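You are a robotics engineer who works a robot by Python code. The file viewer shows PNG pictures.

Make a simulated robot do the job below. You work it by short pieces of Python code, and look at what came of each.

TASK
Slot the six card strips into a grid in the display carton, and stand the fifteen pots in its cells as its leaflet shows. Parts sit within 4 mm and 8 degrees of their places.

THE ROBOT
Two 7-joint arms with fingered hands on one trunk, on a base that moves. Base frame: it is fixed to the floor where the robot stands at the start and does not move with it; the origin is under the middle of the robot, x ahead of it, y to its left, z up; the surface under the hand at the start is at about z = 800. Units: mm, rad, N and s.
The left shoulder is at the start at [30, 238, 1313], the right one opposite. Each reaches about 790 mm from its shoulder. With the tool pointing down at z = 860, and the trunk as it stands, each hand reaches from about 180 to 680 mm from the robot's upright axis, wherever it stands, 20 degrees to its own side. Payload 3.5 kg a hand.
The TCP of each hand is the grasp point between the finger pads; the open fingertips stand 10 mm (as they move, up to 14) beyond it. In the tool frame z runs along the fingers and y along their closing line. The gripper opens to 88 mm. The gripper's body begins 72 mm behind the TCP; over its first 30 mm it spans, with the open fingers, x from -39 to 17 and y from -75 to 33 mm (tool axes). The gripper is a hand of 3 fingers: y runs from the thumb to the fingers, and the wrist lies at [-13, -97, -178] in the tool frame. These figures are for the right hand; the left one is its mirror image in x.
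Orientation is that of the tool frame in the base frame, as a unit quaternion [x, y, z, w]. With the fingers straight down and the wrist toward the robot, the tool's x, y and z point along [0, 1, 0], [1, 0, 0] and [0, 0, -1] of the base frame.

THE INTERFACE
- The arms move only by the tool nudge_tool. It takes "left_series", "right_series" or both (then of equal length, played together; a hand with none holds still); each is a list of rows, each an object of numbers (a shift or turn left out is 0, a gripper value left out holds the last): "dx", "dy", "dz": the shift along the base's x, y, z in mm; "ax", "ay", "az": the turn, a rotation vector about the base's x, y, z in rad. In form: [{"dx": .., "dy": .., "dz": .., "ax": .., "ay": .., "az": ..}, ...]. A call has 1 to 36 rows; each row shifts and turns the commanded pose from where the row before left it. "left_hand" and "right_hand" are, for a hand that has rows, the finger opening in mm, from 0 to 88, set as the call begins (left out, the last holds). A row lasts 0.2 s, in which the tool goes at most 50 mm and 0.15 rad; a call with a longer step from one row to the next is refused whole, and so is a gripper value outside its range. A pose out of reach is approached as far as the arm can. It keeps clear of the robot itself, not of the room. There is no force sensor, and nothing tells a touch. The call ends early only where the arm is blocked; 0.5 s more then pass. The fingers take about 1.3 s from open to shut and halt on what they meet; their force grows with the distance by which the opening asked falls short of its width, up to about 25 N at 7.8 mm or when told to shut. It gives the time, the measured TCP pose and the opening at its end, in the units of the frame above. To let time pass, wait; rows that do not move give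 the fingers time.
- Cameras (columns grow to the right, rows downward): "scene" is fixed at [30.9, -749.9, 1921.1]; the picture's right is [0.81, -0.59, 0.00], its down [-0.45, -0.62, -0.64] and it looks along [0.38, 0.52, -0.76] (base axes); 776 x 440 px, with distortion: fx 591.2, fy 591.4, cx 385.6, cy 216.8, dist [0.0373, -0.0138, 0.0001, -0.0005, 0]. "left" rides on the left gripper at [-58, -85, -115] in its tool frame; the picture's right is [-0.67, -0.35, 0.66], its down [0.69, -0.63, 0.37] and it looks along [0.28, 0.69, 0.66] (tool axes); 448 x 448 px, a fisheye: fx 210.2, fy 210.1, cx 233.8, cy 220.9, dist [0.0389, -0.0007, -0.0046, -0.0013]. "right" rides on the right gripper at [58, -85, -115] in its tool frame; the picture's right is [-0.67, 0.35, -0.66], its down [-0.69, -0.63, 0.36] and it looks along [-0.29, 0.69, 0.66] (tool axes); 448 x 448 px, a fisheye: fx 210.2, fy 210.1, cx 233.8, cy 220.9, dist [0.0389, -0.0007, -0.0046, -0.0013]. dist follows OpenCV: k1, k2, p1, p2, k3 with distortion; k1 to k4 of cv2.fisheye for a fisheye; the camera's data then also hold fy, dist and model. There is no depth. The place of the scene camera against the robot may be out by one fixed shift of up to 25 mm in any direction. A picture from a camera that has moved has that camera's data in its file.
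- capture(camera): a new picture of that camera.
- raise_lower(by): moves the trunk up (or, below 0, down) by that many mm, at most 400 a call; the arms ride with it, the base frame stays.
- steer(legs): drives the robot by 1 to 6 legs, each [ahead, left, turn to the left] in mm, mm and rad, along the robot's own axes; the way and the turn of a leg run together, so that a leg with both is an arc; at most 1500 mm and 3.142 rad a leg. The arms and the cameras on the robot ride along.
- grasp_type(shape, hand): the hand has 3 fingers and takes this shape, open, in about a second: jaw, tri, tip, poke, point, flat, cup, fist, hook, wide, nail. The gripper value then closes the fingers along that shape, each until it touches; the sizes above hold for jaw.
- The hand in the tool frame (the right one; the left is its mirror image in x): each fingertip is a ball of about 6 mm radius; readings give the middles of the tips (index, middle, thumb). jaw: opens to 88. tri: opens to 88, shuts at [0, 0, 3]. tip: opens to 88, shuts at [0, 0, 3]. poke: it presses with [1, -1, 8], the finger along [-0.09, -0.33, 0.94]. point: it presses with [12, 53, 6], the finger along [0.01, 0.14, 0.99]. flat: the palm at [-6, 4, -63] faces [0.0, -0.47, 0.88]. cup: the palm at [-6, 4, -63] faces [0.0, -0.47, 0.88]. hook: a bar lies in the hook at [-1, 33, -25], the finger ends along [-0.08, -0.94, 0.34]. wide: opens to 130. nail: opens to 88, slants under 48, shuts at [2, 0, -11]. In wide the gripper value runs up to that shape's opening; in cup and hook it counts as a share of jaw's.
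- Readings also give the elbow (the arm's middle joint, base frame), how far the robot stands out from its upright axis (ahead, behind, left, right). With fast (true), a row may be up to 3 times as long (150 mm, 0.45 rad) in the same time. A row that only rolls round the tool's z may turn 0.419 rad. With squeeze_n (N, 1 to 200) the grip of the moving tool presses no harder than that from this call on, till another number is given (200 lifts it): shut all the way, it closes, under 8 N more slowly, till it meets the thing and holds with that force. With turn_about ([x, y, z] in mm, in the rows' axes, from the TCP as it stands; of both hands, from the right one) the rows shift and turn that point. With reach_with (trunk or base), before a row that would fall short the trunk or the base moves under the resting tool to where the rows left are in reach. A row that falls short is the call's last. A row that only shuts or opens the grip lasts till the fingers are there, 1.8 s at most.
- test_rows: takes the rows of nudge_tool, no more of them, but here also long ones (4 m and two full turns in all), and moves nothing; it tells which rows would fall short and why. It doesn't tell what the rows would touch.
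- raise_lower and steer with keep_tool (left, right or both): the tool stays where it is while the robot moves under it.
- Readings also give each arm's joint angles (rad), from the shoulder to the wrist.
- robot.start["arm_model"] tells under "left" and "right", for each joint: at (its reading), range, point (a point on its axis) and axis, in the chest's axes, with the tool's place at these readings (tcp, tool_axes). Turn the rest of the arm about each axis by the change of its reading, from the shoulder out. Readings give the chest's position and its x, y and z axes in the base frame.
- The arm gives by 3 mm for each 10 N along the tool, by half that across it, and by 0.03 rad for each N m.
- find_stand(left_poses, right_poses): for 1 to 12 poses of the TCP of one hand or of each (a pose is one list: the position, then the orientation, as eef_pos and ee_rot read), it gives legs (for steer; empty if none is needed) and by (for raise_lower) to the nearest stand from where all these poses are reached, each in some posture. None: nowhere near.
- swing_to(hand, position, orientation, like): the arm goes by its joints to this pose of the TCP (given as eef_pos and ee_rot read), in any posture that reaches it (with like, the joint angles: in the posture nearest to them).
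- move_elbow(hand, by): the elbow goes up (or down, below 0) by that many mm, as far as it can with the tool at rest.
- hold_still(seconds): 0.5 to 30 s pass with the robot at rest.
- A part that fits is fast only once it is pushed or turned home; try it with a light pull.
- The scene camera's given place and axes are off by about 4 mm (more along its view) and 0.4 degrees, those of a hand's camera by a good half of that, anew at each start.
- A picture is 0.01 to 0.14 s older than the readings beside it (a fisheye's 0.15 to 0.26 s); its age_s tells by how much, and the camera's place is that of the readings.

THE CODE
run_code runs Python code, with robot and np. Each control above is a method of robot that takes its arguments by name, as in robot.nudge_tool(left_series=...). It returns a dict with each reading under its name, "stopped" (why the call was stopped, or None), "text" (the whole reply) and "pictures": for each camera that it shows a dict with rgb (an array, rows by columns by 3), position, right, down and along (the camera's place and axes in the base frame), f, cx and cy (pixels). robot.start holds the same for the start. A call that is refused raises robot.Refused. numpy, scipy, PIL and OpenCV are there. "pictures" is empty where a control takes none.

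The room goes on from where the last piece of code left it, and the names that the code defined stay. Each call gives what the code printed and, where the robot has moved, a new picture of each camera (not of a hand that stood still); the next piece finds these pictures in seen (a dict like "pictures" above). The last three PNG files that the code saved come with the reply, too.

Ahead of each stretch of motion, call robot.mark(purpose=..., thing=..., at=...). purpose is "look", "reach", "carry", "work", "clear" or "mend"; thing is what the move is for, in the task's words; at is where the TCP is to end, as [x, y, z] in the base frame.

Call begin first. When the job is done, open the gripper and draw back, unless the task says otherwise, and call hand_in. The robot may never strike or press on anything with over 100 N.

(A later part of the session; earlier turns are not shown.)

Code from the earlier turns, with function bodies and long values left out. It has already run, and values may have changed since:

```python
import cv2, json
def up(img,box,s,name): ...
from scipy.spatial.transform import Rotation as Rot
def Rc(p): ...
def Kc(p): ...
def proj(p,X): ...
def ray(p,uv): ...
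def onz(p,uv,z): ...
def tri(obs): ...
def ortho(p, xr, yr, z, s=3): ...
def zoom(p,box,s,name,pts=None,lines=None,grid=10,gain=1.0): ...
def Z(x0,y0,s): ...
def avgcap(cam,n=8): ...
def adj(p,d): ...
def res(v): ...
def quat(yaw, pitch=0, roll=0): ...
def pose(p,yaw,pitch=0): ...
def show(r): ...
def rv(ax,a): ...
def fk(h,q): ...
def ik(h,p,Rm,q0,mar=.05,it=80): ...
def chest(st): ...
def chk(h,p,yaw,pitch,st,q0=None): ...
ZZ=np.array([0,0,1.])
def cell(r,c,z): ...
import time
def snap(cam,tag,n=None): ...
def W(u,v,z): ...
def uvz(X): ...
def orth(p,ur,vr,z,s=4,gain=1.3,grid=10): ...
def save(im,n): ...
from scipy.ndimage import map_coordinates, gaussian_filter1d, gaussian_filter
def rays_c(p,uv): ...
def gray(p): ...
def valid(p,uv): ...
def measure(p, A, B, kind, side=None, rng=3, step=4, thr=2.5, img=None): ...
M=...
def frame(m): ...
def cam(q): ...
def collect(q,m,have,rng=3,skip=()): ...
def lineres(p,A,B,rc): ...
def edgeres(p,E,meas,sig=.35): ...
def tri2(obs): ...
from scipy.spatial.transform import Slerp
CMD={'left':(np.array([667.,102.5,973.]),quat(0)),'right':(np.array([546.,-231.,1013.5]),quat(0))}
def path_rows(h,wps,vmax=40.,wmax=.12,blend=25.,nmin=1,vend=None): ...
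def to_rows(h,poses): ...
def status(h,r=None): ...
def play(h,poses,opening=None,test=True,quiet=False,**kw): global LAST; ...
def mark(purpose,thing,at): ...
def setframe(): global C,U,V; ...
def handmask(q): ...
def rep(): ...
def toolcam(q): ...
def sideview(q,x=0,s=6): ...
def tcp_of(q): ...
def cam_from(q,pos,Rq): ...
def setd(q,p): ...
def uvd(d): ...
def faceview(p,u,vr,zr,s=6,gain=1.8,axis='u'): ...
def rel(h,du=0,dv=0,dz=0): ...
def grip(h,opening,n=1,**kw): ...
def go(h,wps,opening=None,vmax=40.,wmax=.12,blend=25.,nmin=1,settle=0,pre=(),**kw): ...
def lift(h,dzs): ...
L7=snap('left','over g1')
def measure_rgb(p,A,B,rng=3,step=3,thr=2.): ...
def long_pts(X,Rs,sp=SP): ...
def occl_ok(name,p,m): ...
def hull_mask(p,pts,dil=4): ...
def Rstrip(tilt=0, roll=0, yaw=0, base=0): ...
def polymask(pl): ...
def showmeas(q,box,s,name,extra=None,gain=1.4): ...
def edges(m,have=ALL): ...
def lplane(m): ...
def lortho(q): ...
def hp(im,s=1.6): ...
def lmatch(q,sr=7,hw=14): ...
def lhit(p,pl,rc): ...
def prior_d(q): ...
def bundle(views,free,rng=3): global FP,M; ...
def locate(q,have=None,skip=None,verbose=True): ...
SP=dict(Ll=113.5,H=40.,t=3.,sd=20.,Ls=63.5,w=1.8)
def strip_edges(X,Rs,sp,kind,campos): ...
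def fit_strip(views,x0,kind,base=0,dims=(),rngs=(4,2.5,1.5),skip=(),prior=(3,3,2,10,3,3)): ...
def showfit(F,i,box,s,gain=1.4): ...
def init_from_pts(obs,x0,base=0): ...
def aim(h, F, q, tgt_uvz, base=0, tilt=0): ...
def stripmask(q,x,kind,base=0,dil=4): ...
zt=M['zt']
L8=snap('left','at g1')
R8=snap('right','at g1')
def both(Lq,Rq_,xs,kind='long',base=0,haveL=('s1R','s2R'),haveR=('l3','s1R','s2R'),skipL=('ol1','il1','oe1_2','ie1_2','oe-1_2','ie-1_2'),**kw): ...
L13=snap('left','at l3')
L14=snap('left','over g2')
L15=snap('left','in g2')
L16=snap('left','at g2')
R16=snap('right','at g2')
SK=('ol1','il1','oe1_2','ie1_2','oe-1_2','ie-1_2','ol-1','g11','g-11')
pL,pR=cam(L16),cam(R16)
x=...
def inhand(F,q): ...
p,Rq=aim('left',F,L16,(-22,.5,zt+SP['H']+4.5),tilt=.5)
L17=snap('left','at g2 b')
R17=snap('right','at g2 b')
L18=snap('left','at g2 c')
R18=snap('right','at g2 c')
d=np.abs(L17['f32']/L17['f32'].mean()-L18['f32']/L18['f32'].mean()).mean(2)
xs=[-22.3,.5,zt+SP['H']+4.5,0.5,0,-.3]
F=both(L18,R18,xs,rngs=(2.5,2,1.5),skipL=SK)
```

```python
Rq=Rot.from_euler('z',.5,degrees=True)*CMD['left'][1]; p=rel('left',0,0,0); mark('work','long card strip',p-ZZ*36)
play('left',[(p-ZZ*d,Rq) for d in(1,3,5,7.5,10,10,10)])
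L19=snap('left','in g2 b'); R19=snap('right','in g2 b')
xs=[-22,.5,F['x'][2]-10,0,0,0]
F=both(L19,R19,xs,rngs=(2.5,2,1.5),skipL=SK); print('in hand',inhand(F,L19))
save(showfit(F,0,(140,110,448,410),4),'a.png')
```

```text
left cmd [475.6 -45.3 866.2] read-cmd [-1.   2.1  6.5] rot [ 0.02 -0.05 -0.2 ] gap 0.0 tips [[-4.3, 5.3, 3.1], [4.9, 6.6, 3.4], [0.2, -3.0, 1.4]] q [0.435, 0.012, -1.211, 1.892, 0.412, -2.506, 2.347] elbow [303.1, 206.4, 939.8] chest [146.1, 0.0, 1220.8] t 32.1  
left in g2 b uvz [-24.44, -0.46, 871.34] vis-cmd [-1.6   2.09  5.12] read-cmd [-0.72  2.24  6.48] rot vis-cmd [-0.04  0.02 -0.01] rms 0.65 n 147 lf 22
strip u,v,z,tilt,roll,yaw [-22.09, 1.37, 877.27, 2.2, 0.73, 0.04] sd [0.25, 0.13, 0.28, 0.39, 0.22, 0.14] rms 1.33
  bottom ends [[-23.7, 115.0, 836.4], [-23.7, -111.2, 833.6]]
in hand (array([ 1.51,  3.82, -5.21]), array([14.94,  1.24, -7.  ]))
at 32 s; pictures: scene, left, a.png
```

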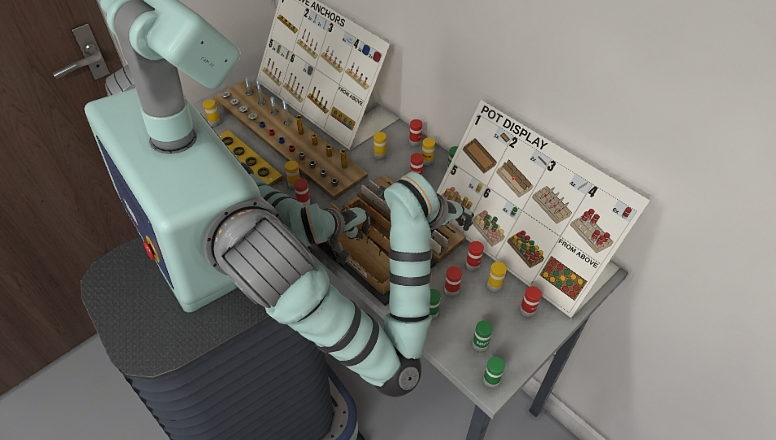

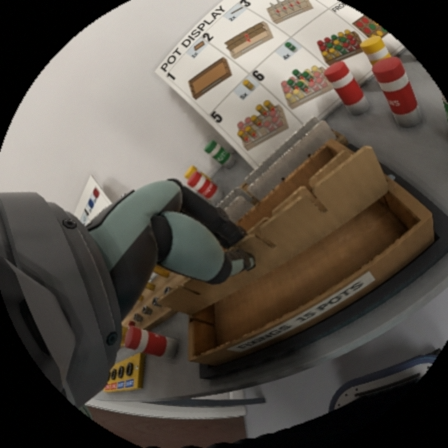

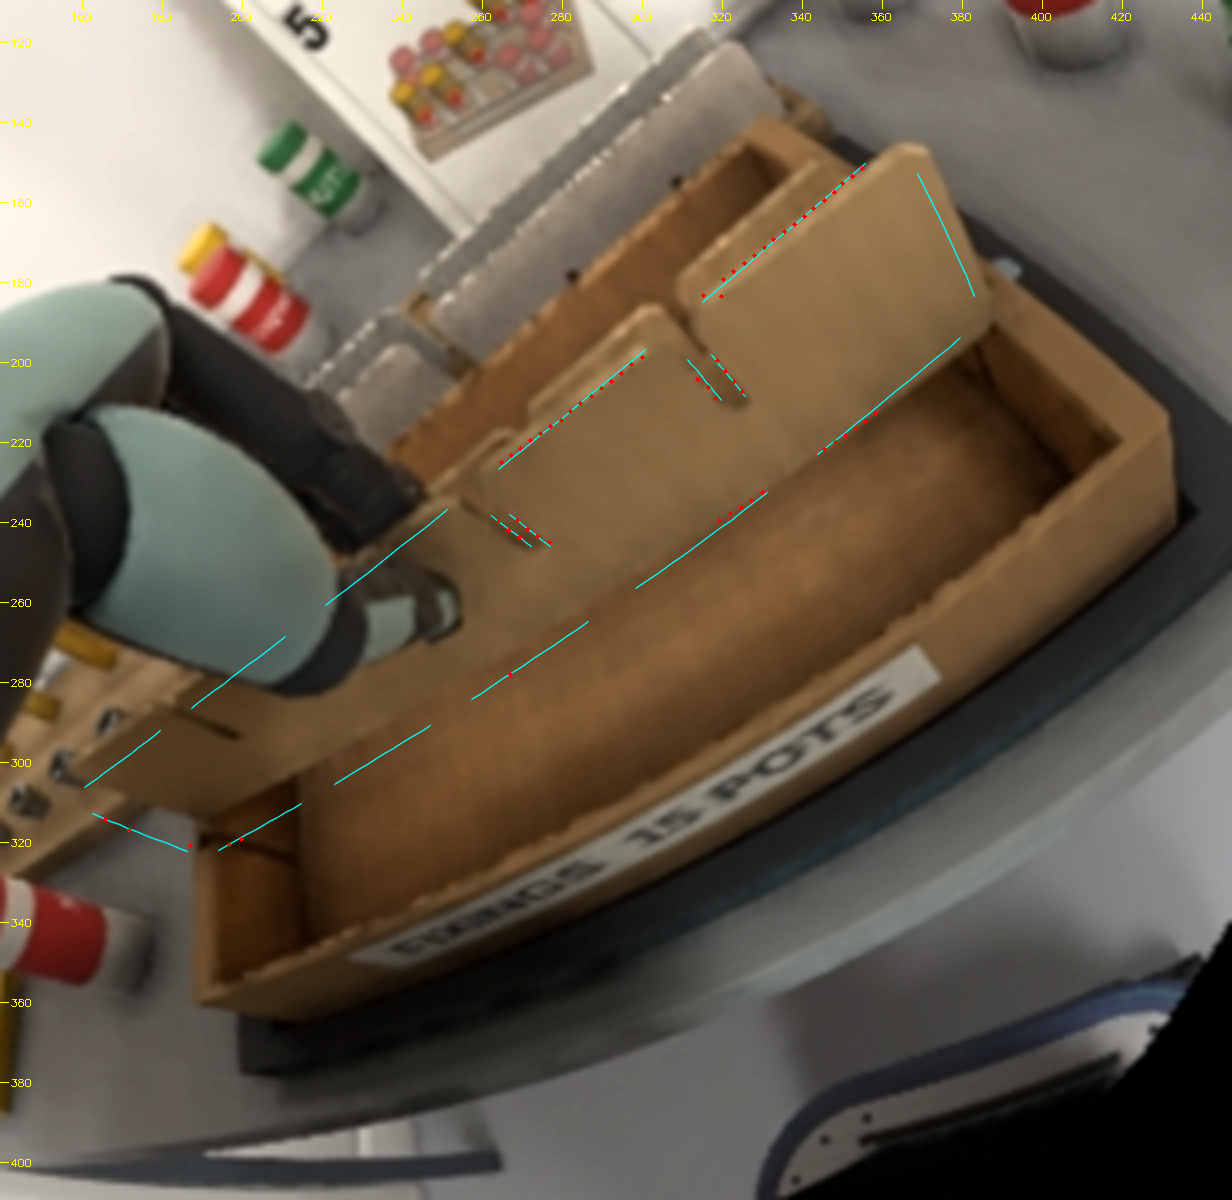

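```python
pL,pR=cam(L19),cam(R19)
x=init_from_pts([(pL,(-1.5,-66,-21),(325,210)),(pL,(-1.5,-22,-21),(275,245.5)),(pL,(-1.5,66,-21),(199,293.5)),(pL,(-1.5,-113.1,-37),(387,183.5)),(pL,(-1.5,-113.1,-5),(372,148)),(pL,(-1.5,113,-5),(160,306)),(pL,(-1.5,110.5,-42.3),(192.5,314))],[-22,1,880,0,0,-4])
F=fit_strip([L19,R19],x,'long',rngs=(2.5,1.5,1.5)); print('in hand',inhand(F,L19))
save(showfit(F,0,(140,110,448,410),4),'a.png')
save(showfit(F,1,(0,200,110,310),9),'b.png')
save(np.vstack([np.hstack([zoom(q,(170,170,285,285),7,None,gain=2.6,grid=10) for q in qq]) for qq in ((L13,L8),(L18,L19))]),'c.png')
```

```text
[-2.1640e+01  4.8000e-01  8.8126e+02 -2.0000e-01  4.0000e-02 -3.6300e+00] [-0.2 -0.1 -0.5  0.2  0.8  0.6  0.  -1.2  0.4  1.   0.8 -1.1 -1.3  0.7
  0.1 -0.1  0.4 -0.   0.   0.1]
strip u,v,z,tilt,roll,yaw [-21.22, 1.08, 880.71, 0.73, 0.13, -4.02] sd [0.17, 0.11, 0.2, 0.24, 0.16, 0.1] rms 0.85
  bottom ends [[-13.8, 114.0, 838.6], [-29.7, -111.6, 838.3]]
in hand (array([ 1.1 ,  5.38, -8.39]), array([ 13.55,   0.47, -11.08]))
at 32 s; pictures: a.png, b.png, c.png
```

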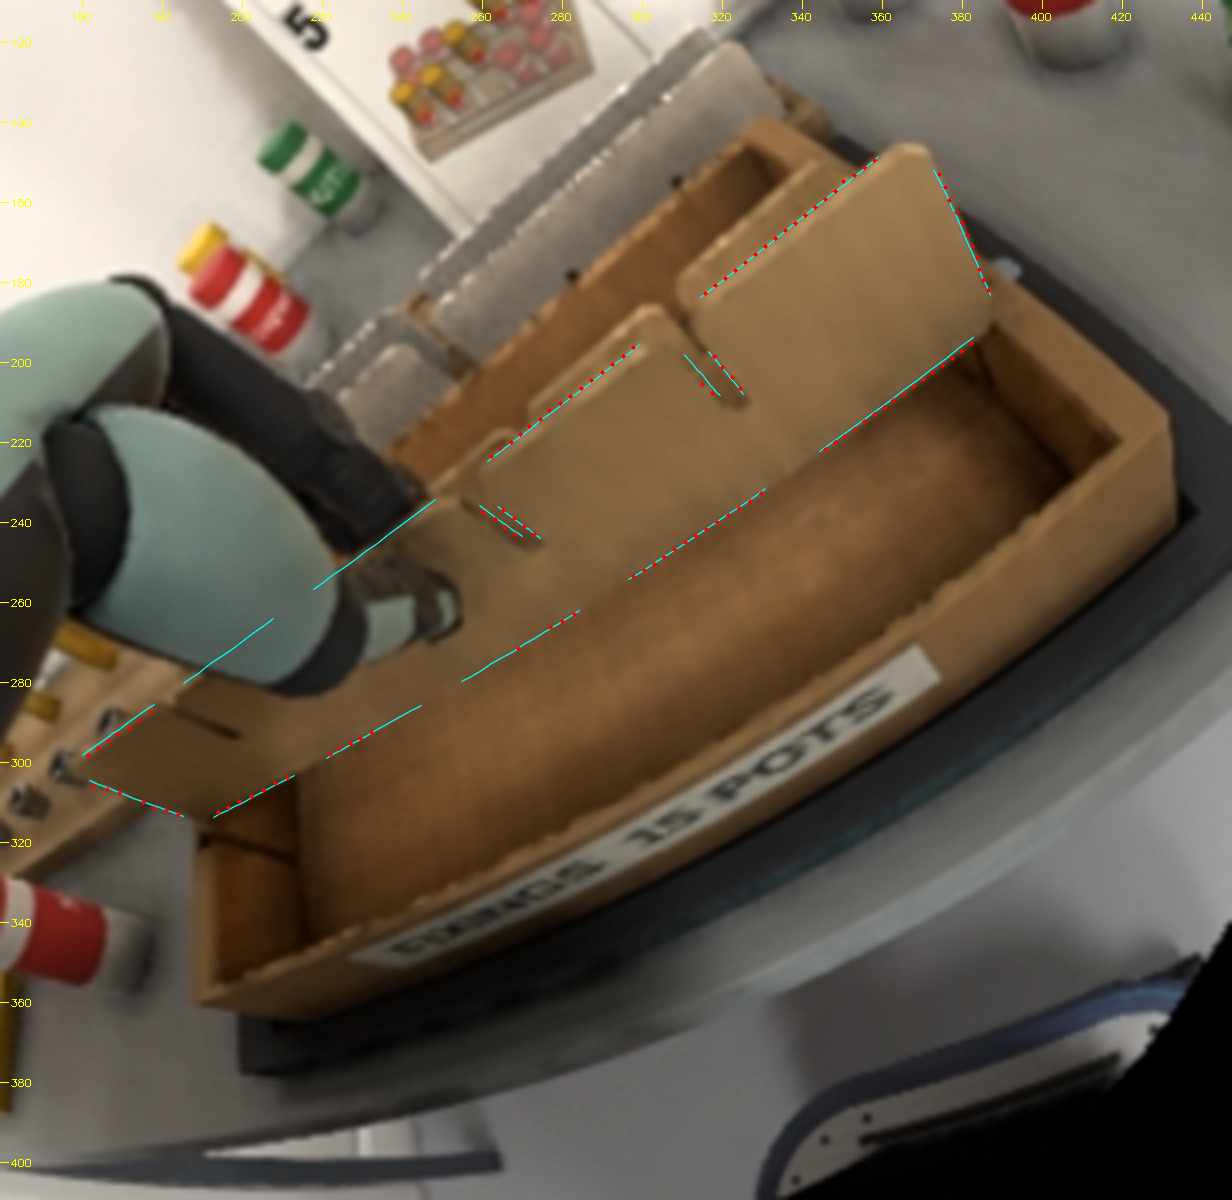

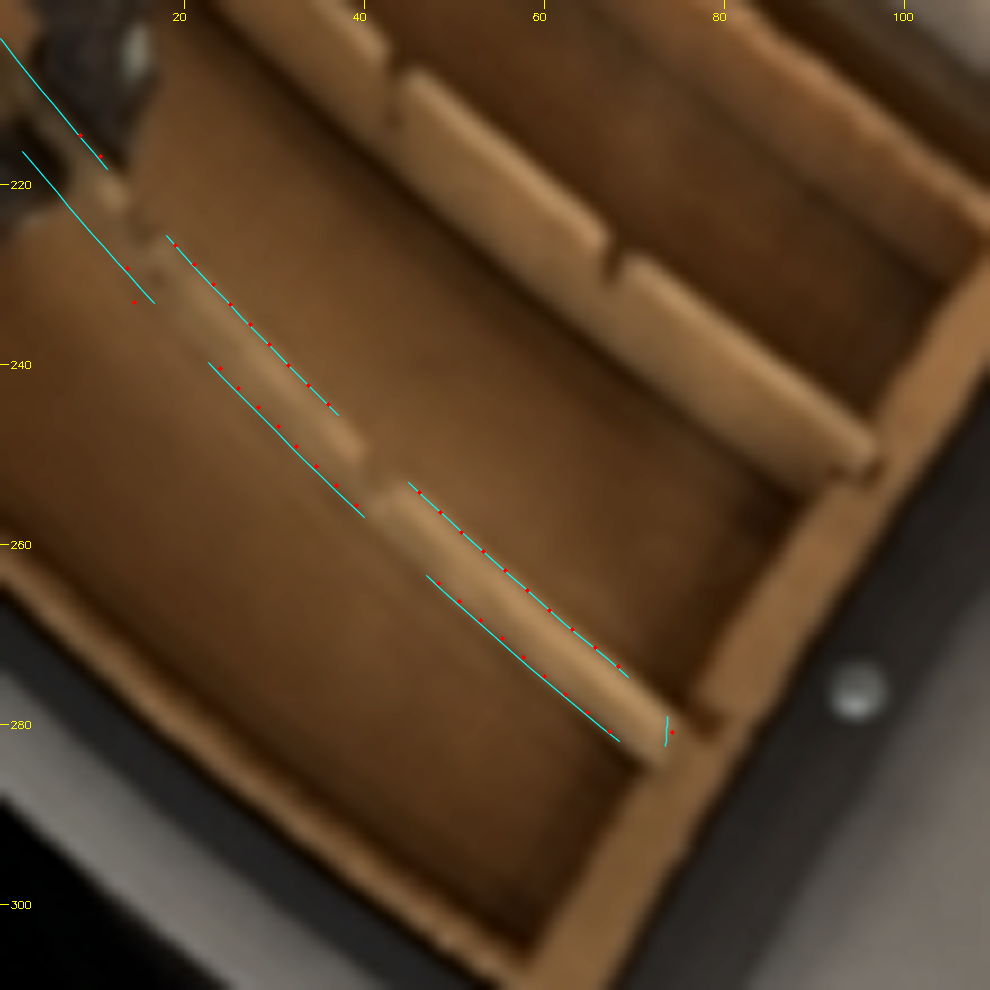

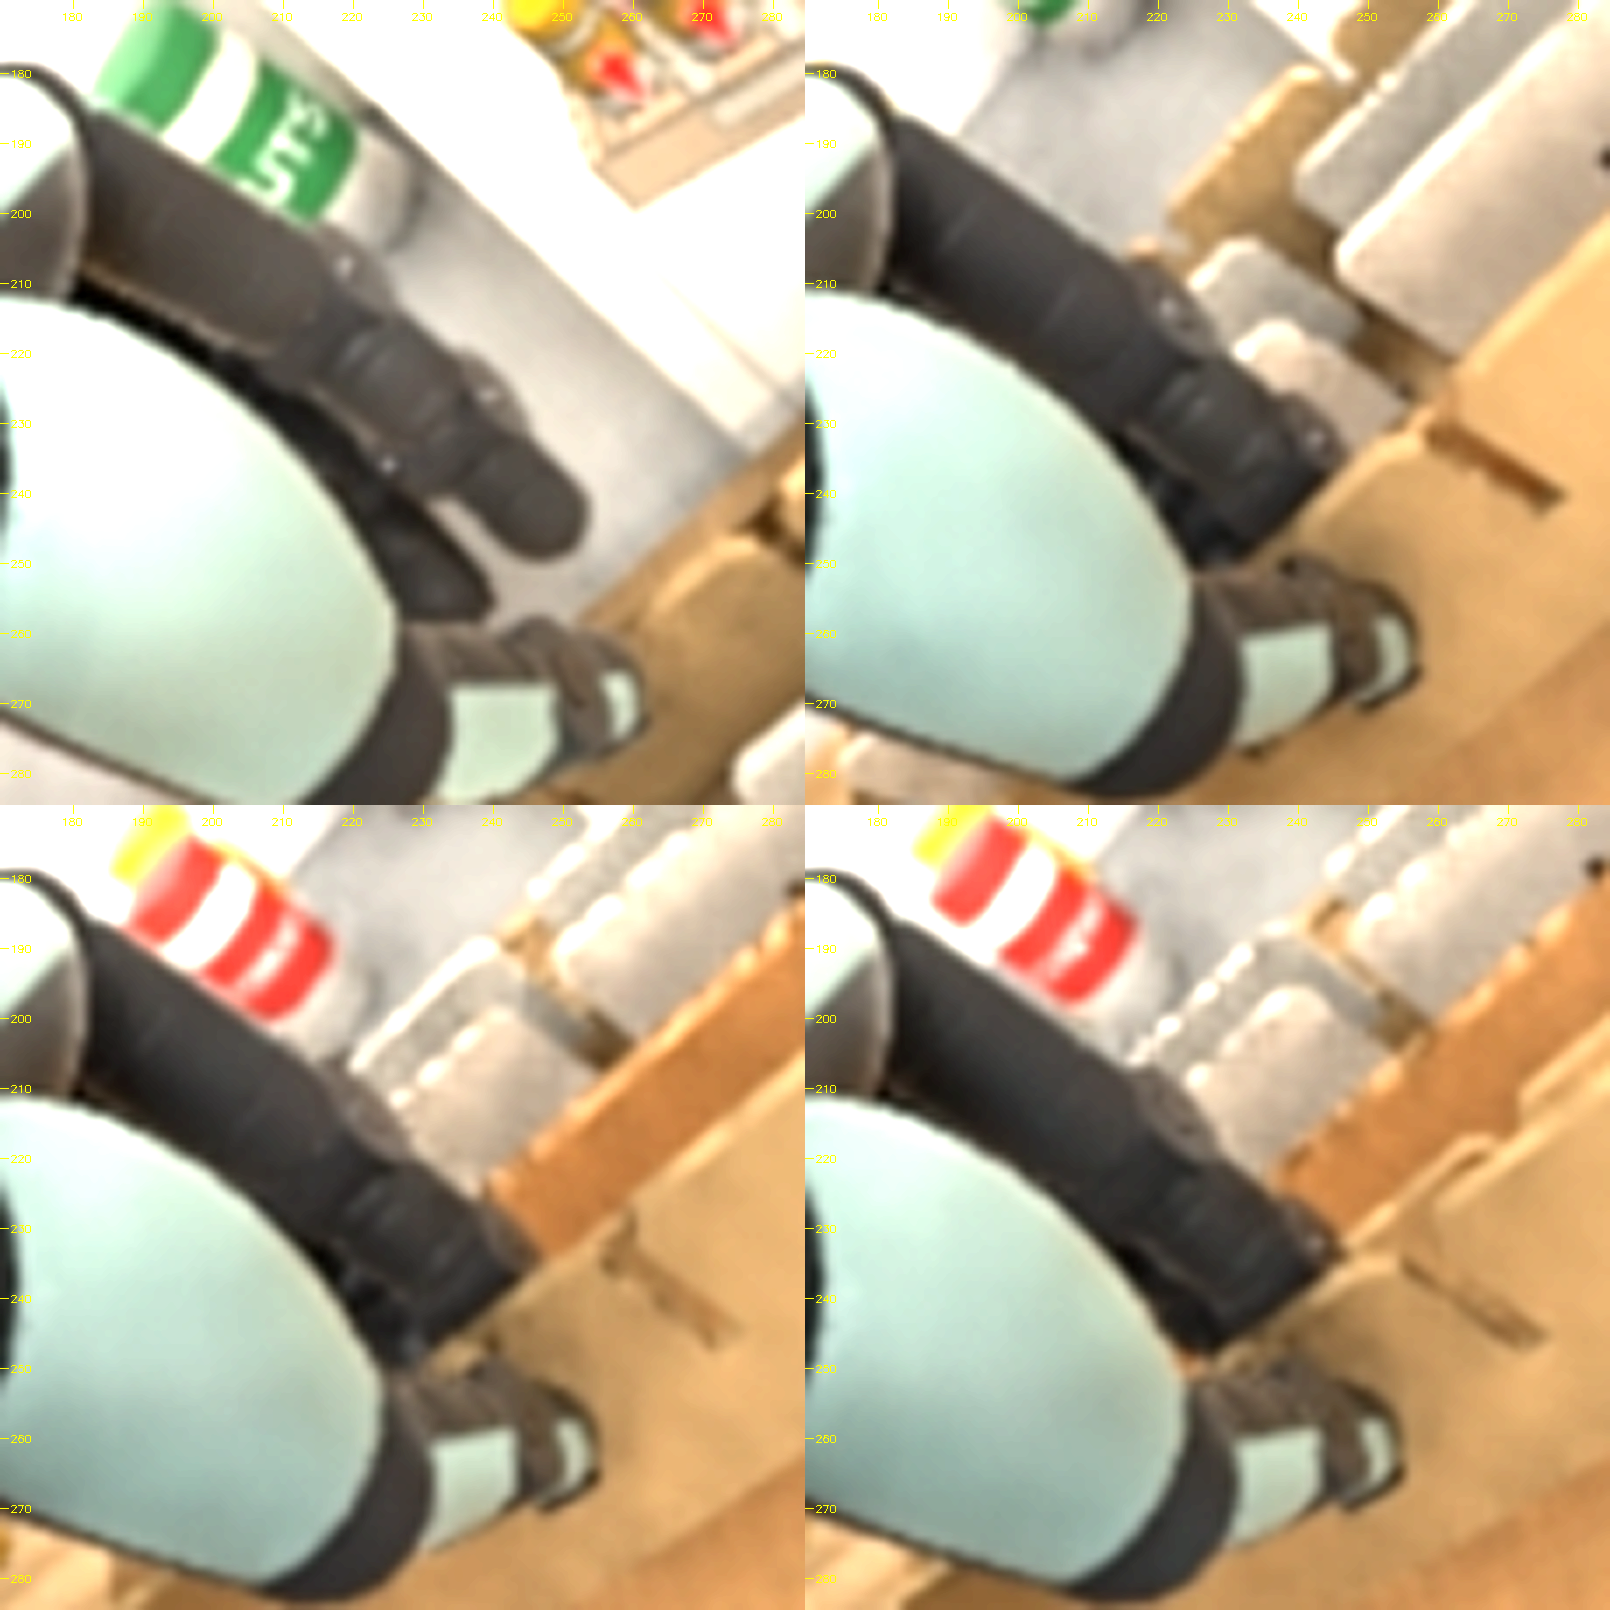

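```python
mark('mend','long card strip',rel('left',dz=5.5))
play('left',lift('left',[3,5.3,5.3,5.3,5.3]),squeeze_n=7)
L20=snap('left','eased'); R20=snap('right','eased')
F=both(L20,R20,F['x'][:6],rngs=(3,2,1.5),skipL=SK); print('in hand',inhand(F,L20))
save(showfit(F,0,(140,110,448,410),4),'a.png')
save(np.hstack([zoom(q,(170,170,285,285),7,None,gain=2.6,grid=10) for q in (L19,L20)]),'c.png')
```

```text
left cmd [475.6 -45.3 871.5] read-cmd [-1.3  1.2  1.9] rot [-0.11  0.35 -0.29] gap 0.1 tips [[-4.9, 5.1, 3.7], [8.3, 7.8, 3.1], [1.1, -5.1, 2.0]] q [0.431, 0.009, -1.206, 1.897, 0.414, -2.512, 2.34] elbow [301.4, 206.7, 941.6] chest [147.3, -1.1, 1220.7] t 33.6  
left eased uvz [-24.48, -0.86, 871.94] vis-cmd [-1.65  1.69  0.42] read-cmd [-1.14  1.39  1.88] rot vis-cmd [ 0.01  0.26 -0.15] rms 0.79 n 148 lf 23
strip u,v,z,tilt,roll,yaw [-23.27, 1.36, 881.1, -2.59, 0.41, -3.61] sd [0.16, 0.11, 0.18, 0.21, 0.14, 0.09] rms 0.76
  bottom ends [[-14.3, 114.5, 840.0], [-28.4, -111.2, 837.7]]
in hand (array([ 2.04,  3.44, -8.62]), array([  9.99,   0.25, -10.53]))
at 34 s; pictures: scene, a.png, c.png
```

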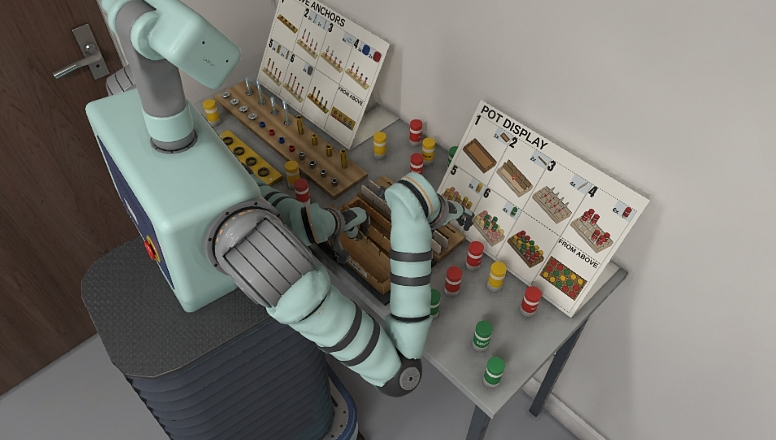

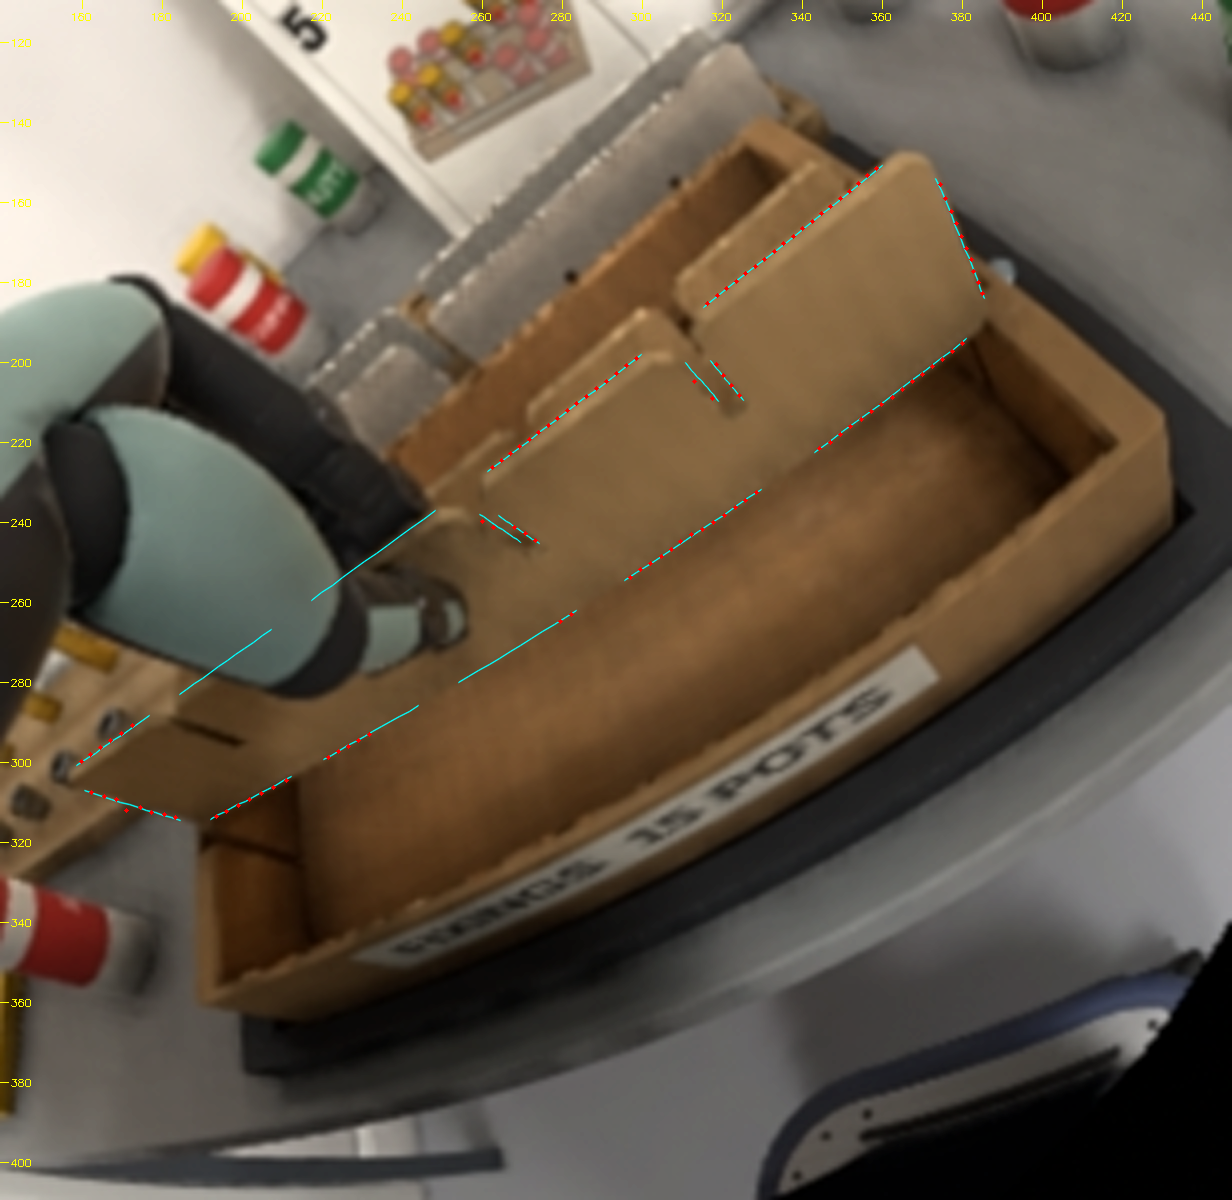

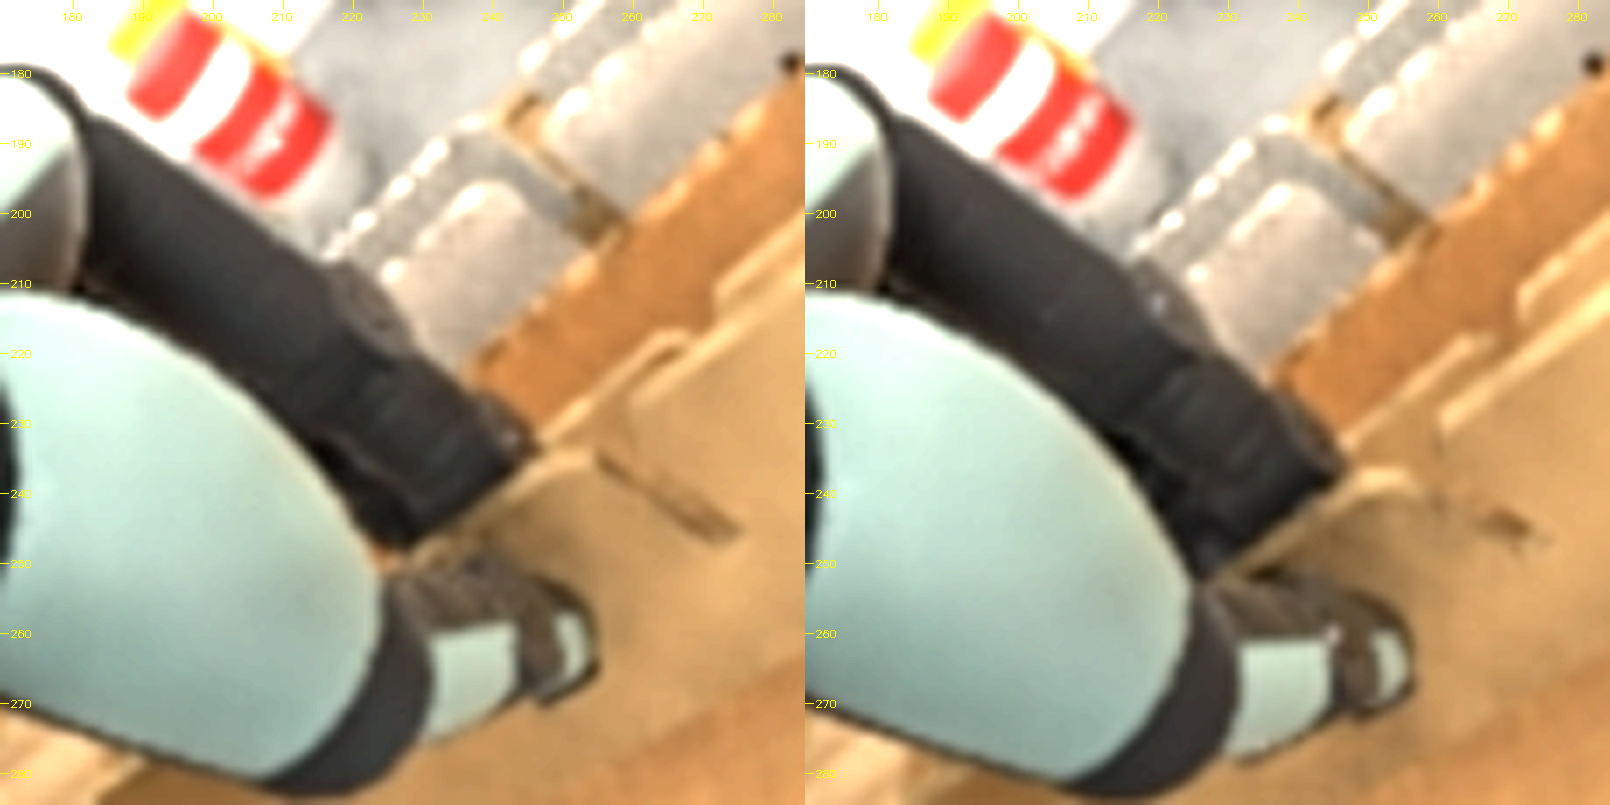

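```python
p,Rq=aim('left',F,L20,(-21.8,.3,zt+SP['H']+4),tilt=0); mark('mend','long card strip',p)
p0,R0q=CMD['left']; half=((p0+p)/2+ZZ*2,Slerp([0,1],Rot.concatenate([R0q,Rq]))(.5))
play('left',[(rel('left',0,0,3.5),R0q),half,(p,Rq),(p,Rq),(p,Rq),(p,Rq)])
L21=snap('left','at g2 d'); R21=snap('right','at g2 d')
def predict(F,q0,q1,base=0):
    # strip pose if it rode rigidly with the hand
    p0,R0_=q0['vis']; p1,R1_=q1['vis']; dR=R1_*R0_.inv(); X=p1+dR.apply(F['X']-p0); Rs=dR.as_matrix()@F['Rs']
    return np.r_[uvz(X),Rot.from_matrix(Rstrip(base=base).T@Rs).as_euler('zxy',degrees=True)[::-1]]
xs=[-21.8,.3,zt+SP['H']+4,0,0,0]
F=both(L21,R21,xs,rngs=(3,2,1.5),skipL=SK); print('in hand',inhand(F,L21))
save(showfit(F,0,(140,110,448,410),4),'a.png')
save(showfit(F,1,(0,200,110,310),9),'b.png')
```

```text
left cmd [477.  -46.4 874.6] read-cmd [-1.2  1.8  0.7] rot [ 0.02  0.02 -0.15] gap 0.0 tips [[-5.3, 6.1, 4.8], [9.1, 6.5, 3.2], [-0.5, -5.1, 2.0]] q [0.41, -0.035, -1.157, 1.876, 0.459, -2.58, 2.389] elbow [295.6, 195.0, 938.5] chest [147.6, -1.3, 1220.5] t 35.0  
left at g2 d uvz [-24.01, -1.74, 873.8] vis-cmd [-2.38  2.03 -0.77] read-cmd [-0.93  1.91  0.74] rot vis-cmd [-0.08 -0.01 -0.04] rms 0.54 n 148 lf 23
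strip u,v,z,tilt,roll,yaw [-21.42, 0.27, 884.89, -1.38, 0.99, 0.1] sd [0.29, 0.15, 0.31, 0.46, 0.27, 0.22] rms 1.65
  bottom ends [[-20.7, 114.1, 844.6], [-20.2, -112.1, 840.7]]
in hand (array([  1.43,   4.85, -10.41]), array([  8.71,   1.09, -10.55]))
at 35 s; pictures: scene, left, a.png, b.png
```

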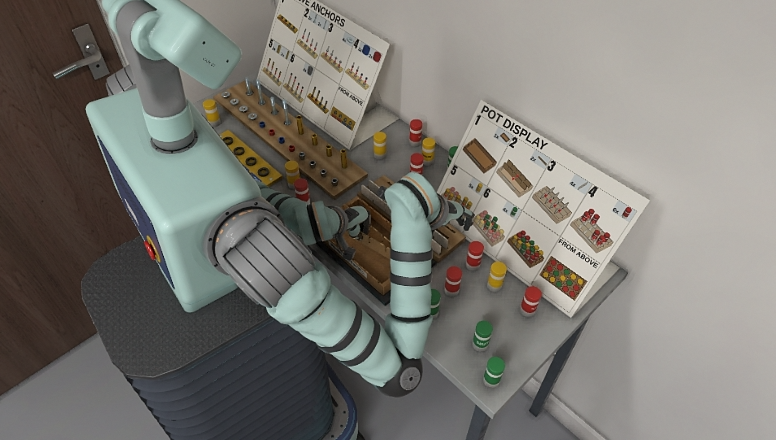

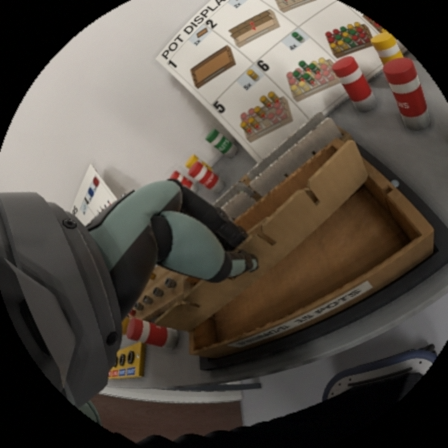

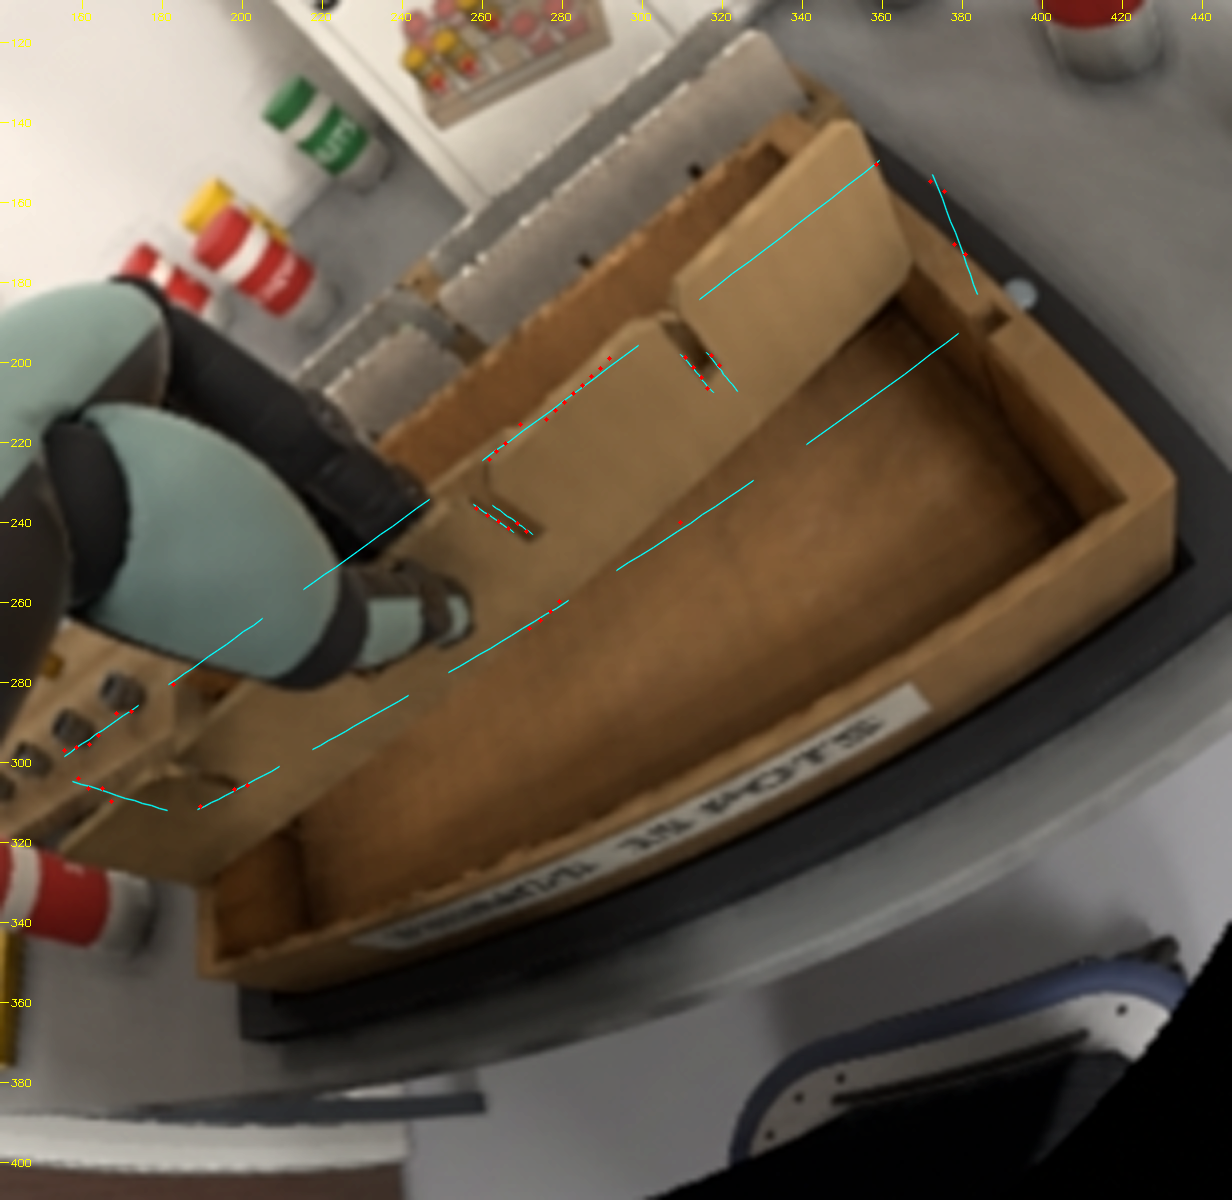

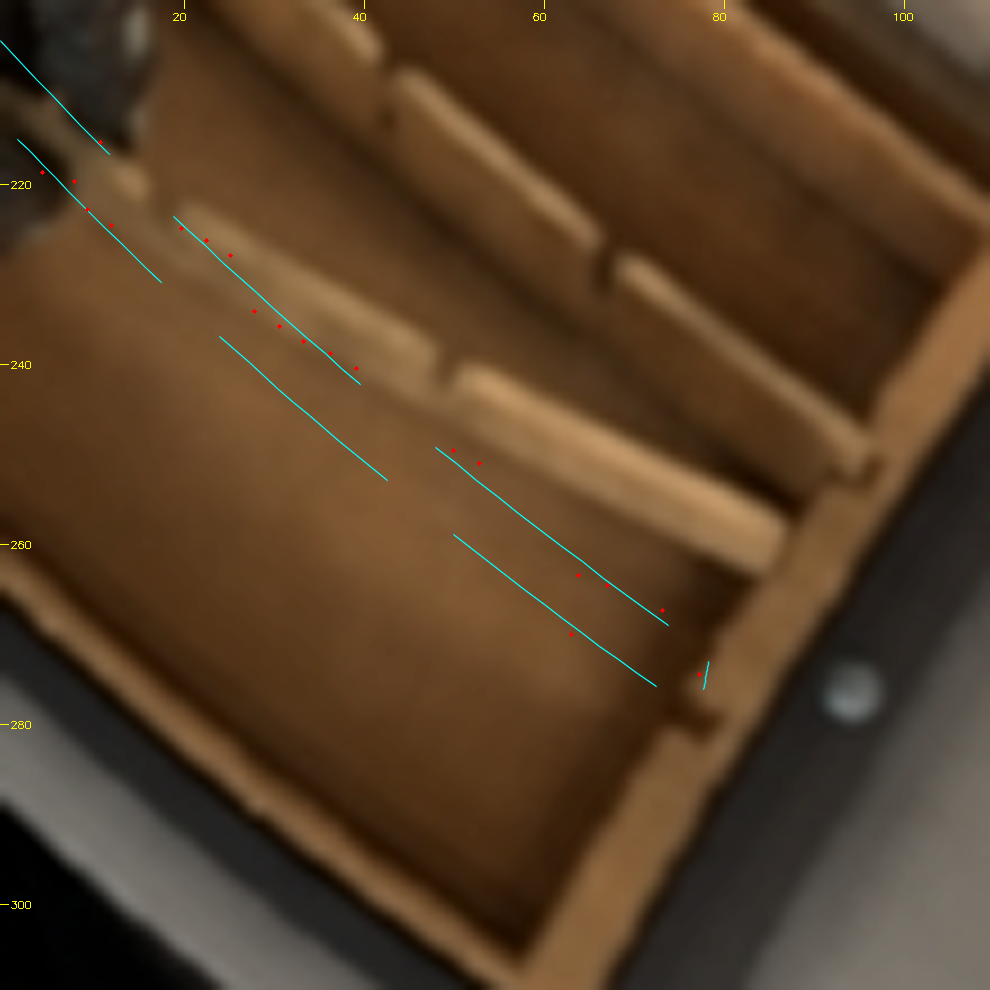

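```python
def search_strip(views,xs,kind,base=0,span=(2,2,2,4,1.5,4),n=1500,seed=0):
    from scipy.optimize import differential_evolution
    cs=[]
    for q in views:
        p=cam(q); g=gaussian_filter(q['f32'],(.9,.9,0)); gy,gx=np.gradient(g,axis=(0,1)); mk=q.get('smask',handmask(q))
        gx[mk]=0; gy[mk]=0
        cs.append((p,(gx**2).sum(2).astype(np.float32),(gx*gy).sum(2).astype(np.float32),(gy**2).sum(2).astype(np.float32)))
    ts=np.linspace(0,1,6)[None,:,None]
    def cost(x):
        X=W(*x[:3]); Rs=Rstrip(*x[3:6],base=base); c=0
        for p,a,b,d in cs:
            E=np.array(list(strip_edges(X,Rs,SP,kind,p['position']).values())); P3=E[:,0:1]+(E[:,1:2]-E[:,0:1])*ts
            uv=proj(p,P3.reshape(-1,3)).reshape(len(E),-1,2); t=np.gradient(uv,axis=1); t/=np.linalg.norm(t,axis=2,keepdims=True)+1e-9
            u=uv[...,0].astype(np.float32); v=uv[...,1].astype(np.float32); S_=lambda m:cv2.remap(m,u,v,cv2.INTER_LINEAR)
            e=np.sqrt(np.maximum(S_(a)*t[...,1]**2-2*S_(b)*t[...,0]*t[...,1]+S_(d)*t[...,0]**2,0)); c-=np.sum(e/(e+6))
        return c
    s=differential_evolution(cost,[(a-b,a+b) for a,b in zip(xs,span)],popsize=12,maxiter=50,seed=seed,tol=1e-4,polish=False)
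    return s.x
t0=time.time()
x=search_strip([L21,R21],[-22,1,883,0,0,10],'long',span=(3,2,2,5,2,4)); print(x.round(2),time.time()-t0)
L21['mask']=handmask(L21)|stripmask(L21,x,'long'); locate(L21)
F=fit_strip([L21,R21],x,'long',rngs=(1.6,1.5)); print('in hand',inhand(F,L21))
save(showfit(F,0,(140,110,448,410),4),'a.png')
save(showfit(F,1,(0,200,110,310),9),'b.png')
```

```text
[-2.3240e+01 -1.5000e-01  8.8195e+02 -4.2300e+00  1.9900e+00  1.0880e+01] 7.80739426612854
left at g2 d uvz [-24.01, -1.73, 873.79] vis-cmd [-2.37  2.04 -0.78] read-cmd [-0.93  1.91  0.74] rot vis-cmd [-0.08 -0.02 -0.04] rms 0.53 n 155 lf 23
strip u,v,z,tilt,roll,yaw [-23.05, -0.67, 881.9, -4.07, 2.27, 11.17] sd [0.16, 0.13, 0.16, 0.19, 0.13, 0.09] rms 0.47
  bottom ends [[-42.2, 111.9, 842.6], [2.1, -109.9, 836.9]]
in hand (array([ 0.82,  2.57, -7.79]), array([5.83, 1.86, 0.51]))
at 35 s; pictures: a.png, b.png
```

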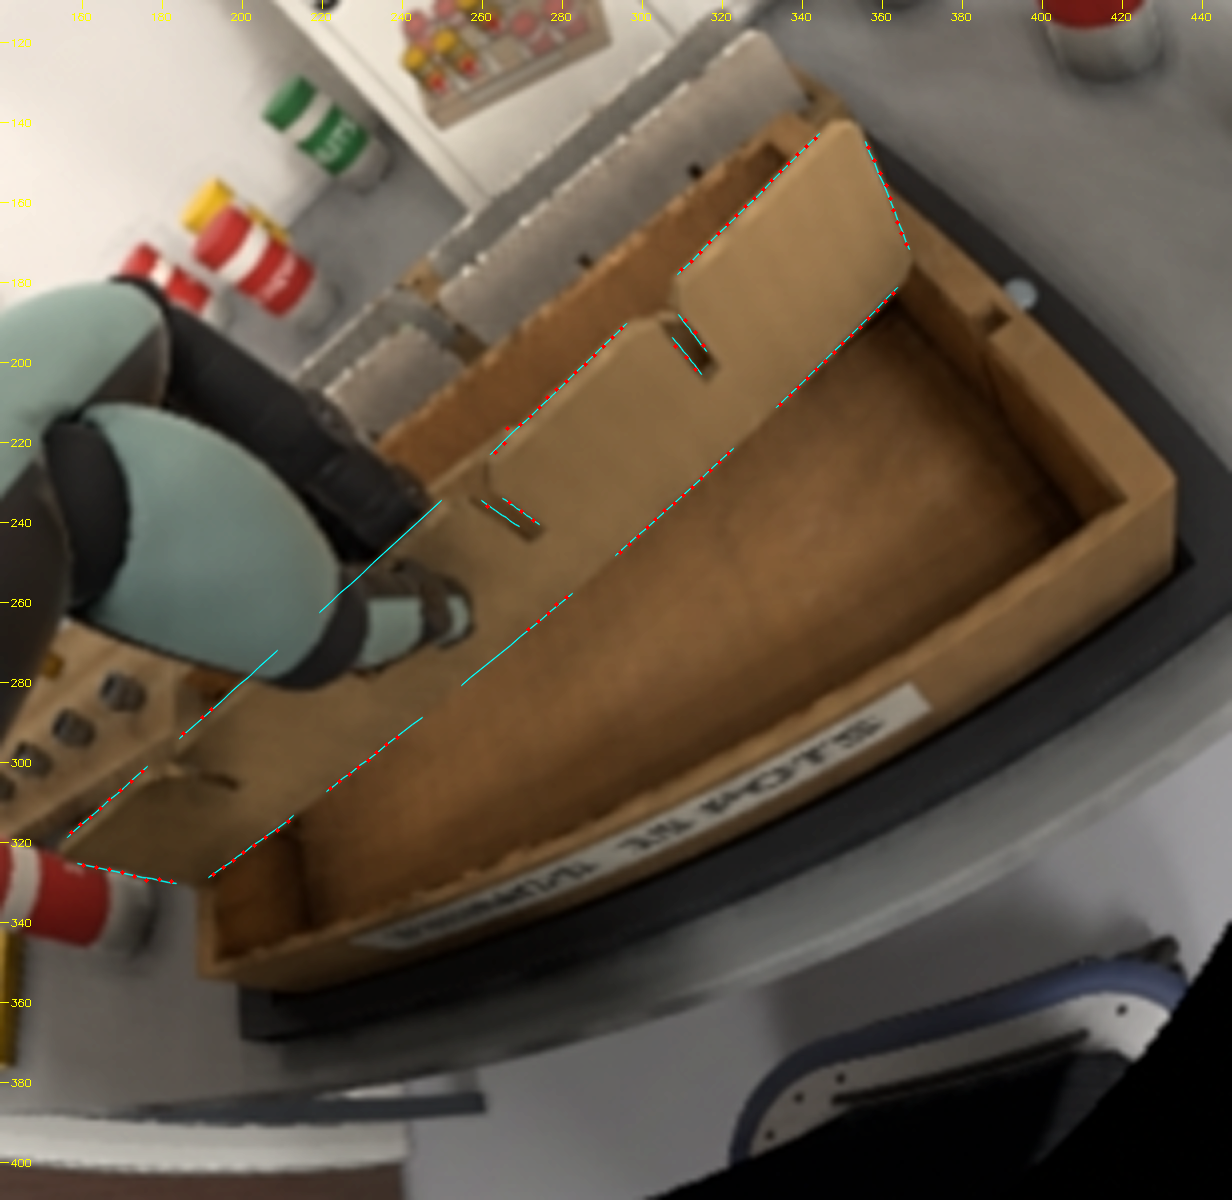

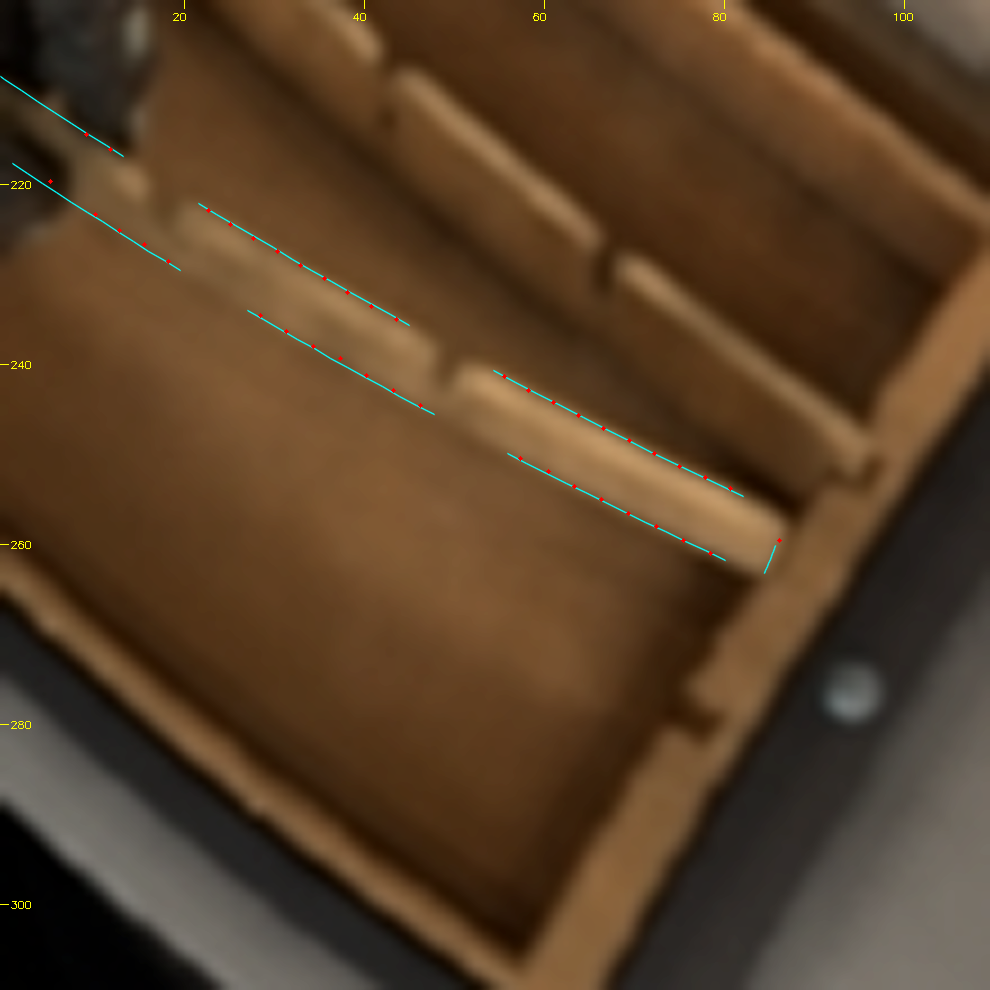

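```python
def interp(a,b,ts): 
    sl=Slerp([0,1],Rot.concatenate([a[1],b[1]])); return [(a[0]+(b[0]-a[0])*t,sl(t)) for t in ts]
def measure_held(xs,kind='long',base=0,span=(2.5,2,2,4,1.5,3),tag='held',right=True,**kw):
    Lq=snap('left',tag); Rq_=snap('right',tag) if right else None
    Lq['cmd']=CMD['left']; Lq['mask']=handmask(Lq)|stripmask(Lq,xs,kind,base,dil=6); locate(Lq,have=kw.get('haveL',('s1R','s2R')),skip=kw.get('skipL',SK)); vs=[Lq]
    if right:
        Rq_['d']=R8['d']+np.r_[Rc(Rq_)@(R8['position']-Rq_['position']),Rot.from_matrix(Rc(Rq_)@Rc(R8).T).as_rotvec()]; Rq_['smask']=kw.get('rmask',R8['smask']); vs.append(Rq_)
    x=search_strip(vs,xs,kind,base,span=span); print('search',x.round(2).tolist())
    F=fit_strip(vs,x,kind,base,rngs=(1.6,1.5),dims=kw.get('dims',())); print('in hand',inhand(F,Lq))
    return F,Lq,Rq_
p,Rq=aim('left',F,L21,(-21.8,.3,zt+SP['H']+3),tilt=0); mark('mend','long card strip',p)
a=(rel('left',0,0,7),CMD['left'][1]); b=(p+ZZ*4,Rq)
play('left',[a]+interp(a,b,[.2,.5,.8,1])+[(p,Rq)]*4)
F,L22,R22=measure_held([-21.8,.3,zt+SP['H']+3,0,0,0])
save(showfit(F,0,(140,110,448,410),4),'a.png')
save(showfit(F,1,(0,200,110,310),9),'b.png')
```

```text
left cmd [477.3 -45.3 875.9] read-cmd [-0.8  1.7  0.7] rot [0.01 0.01 0.04] gap 1.8 tips [[-4.7, 5.4, 4.3], [9.1, 6.5, 3.2], [1.5, -4.6, 2.5]] q [0.518, 0.096, -1.18, 1.983, 0.625, -2.447, 2.29] elbow [328.9, 227.0, 949.0] chest [147.8, -1.2, 1220.5] t 36.9  
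left held uvz [-22.94, -1.49, 875.38] vis-cmd [-1.74  1.32 -0.48] read-cmd [-0.54  1.83  0.74] rot vis-cmd [0.16 0.05 0.1 ] rms 0.71 n 151 lf 25
search [-22.8, 0.28, 884.6, 2.13, 0.3, -3.0]
strip u,v,z,tilt,roll,yaw [-21.19, 0.77, 882.99, 2.43, -1.38, -4.74] sd [0.16, 0.12, 0.22, 0.22, 0.16, 0.1] rms 0.83
  bottom ends [[-13.8, 112.4, 837.6], [-32.2, -112.9, 843.9]]
in hand (array([ 2.05,  2.49, -7.45]), array([ 8.2 ,  0.21, -4.29]))
at 37 s; pictures: scene, left, a.png, b.png
```

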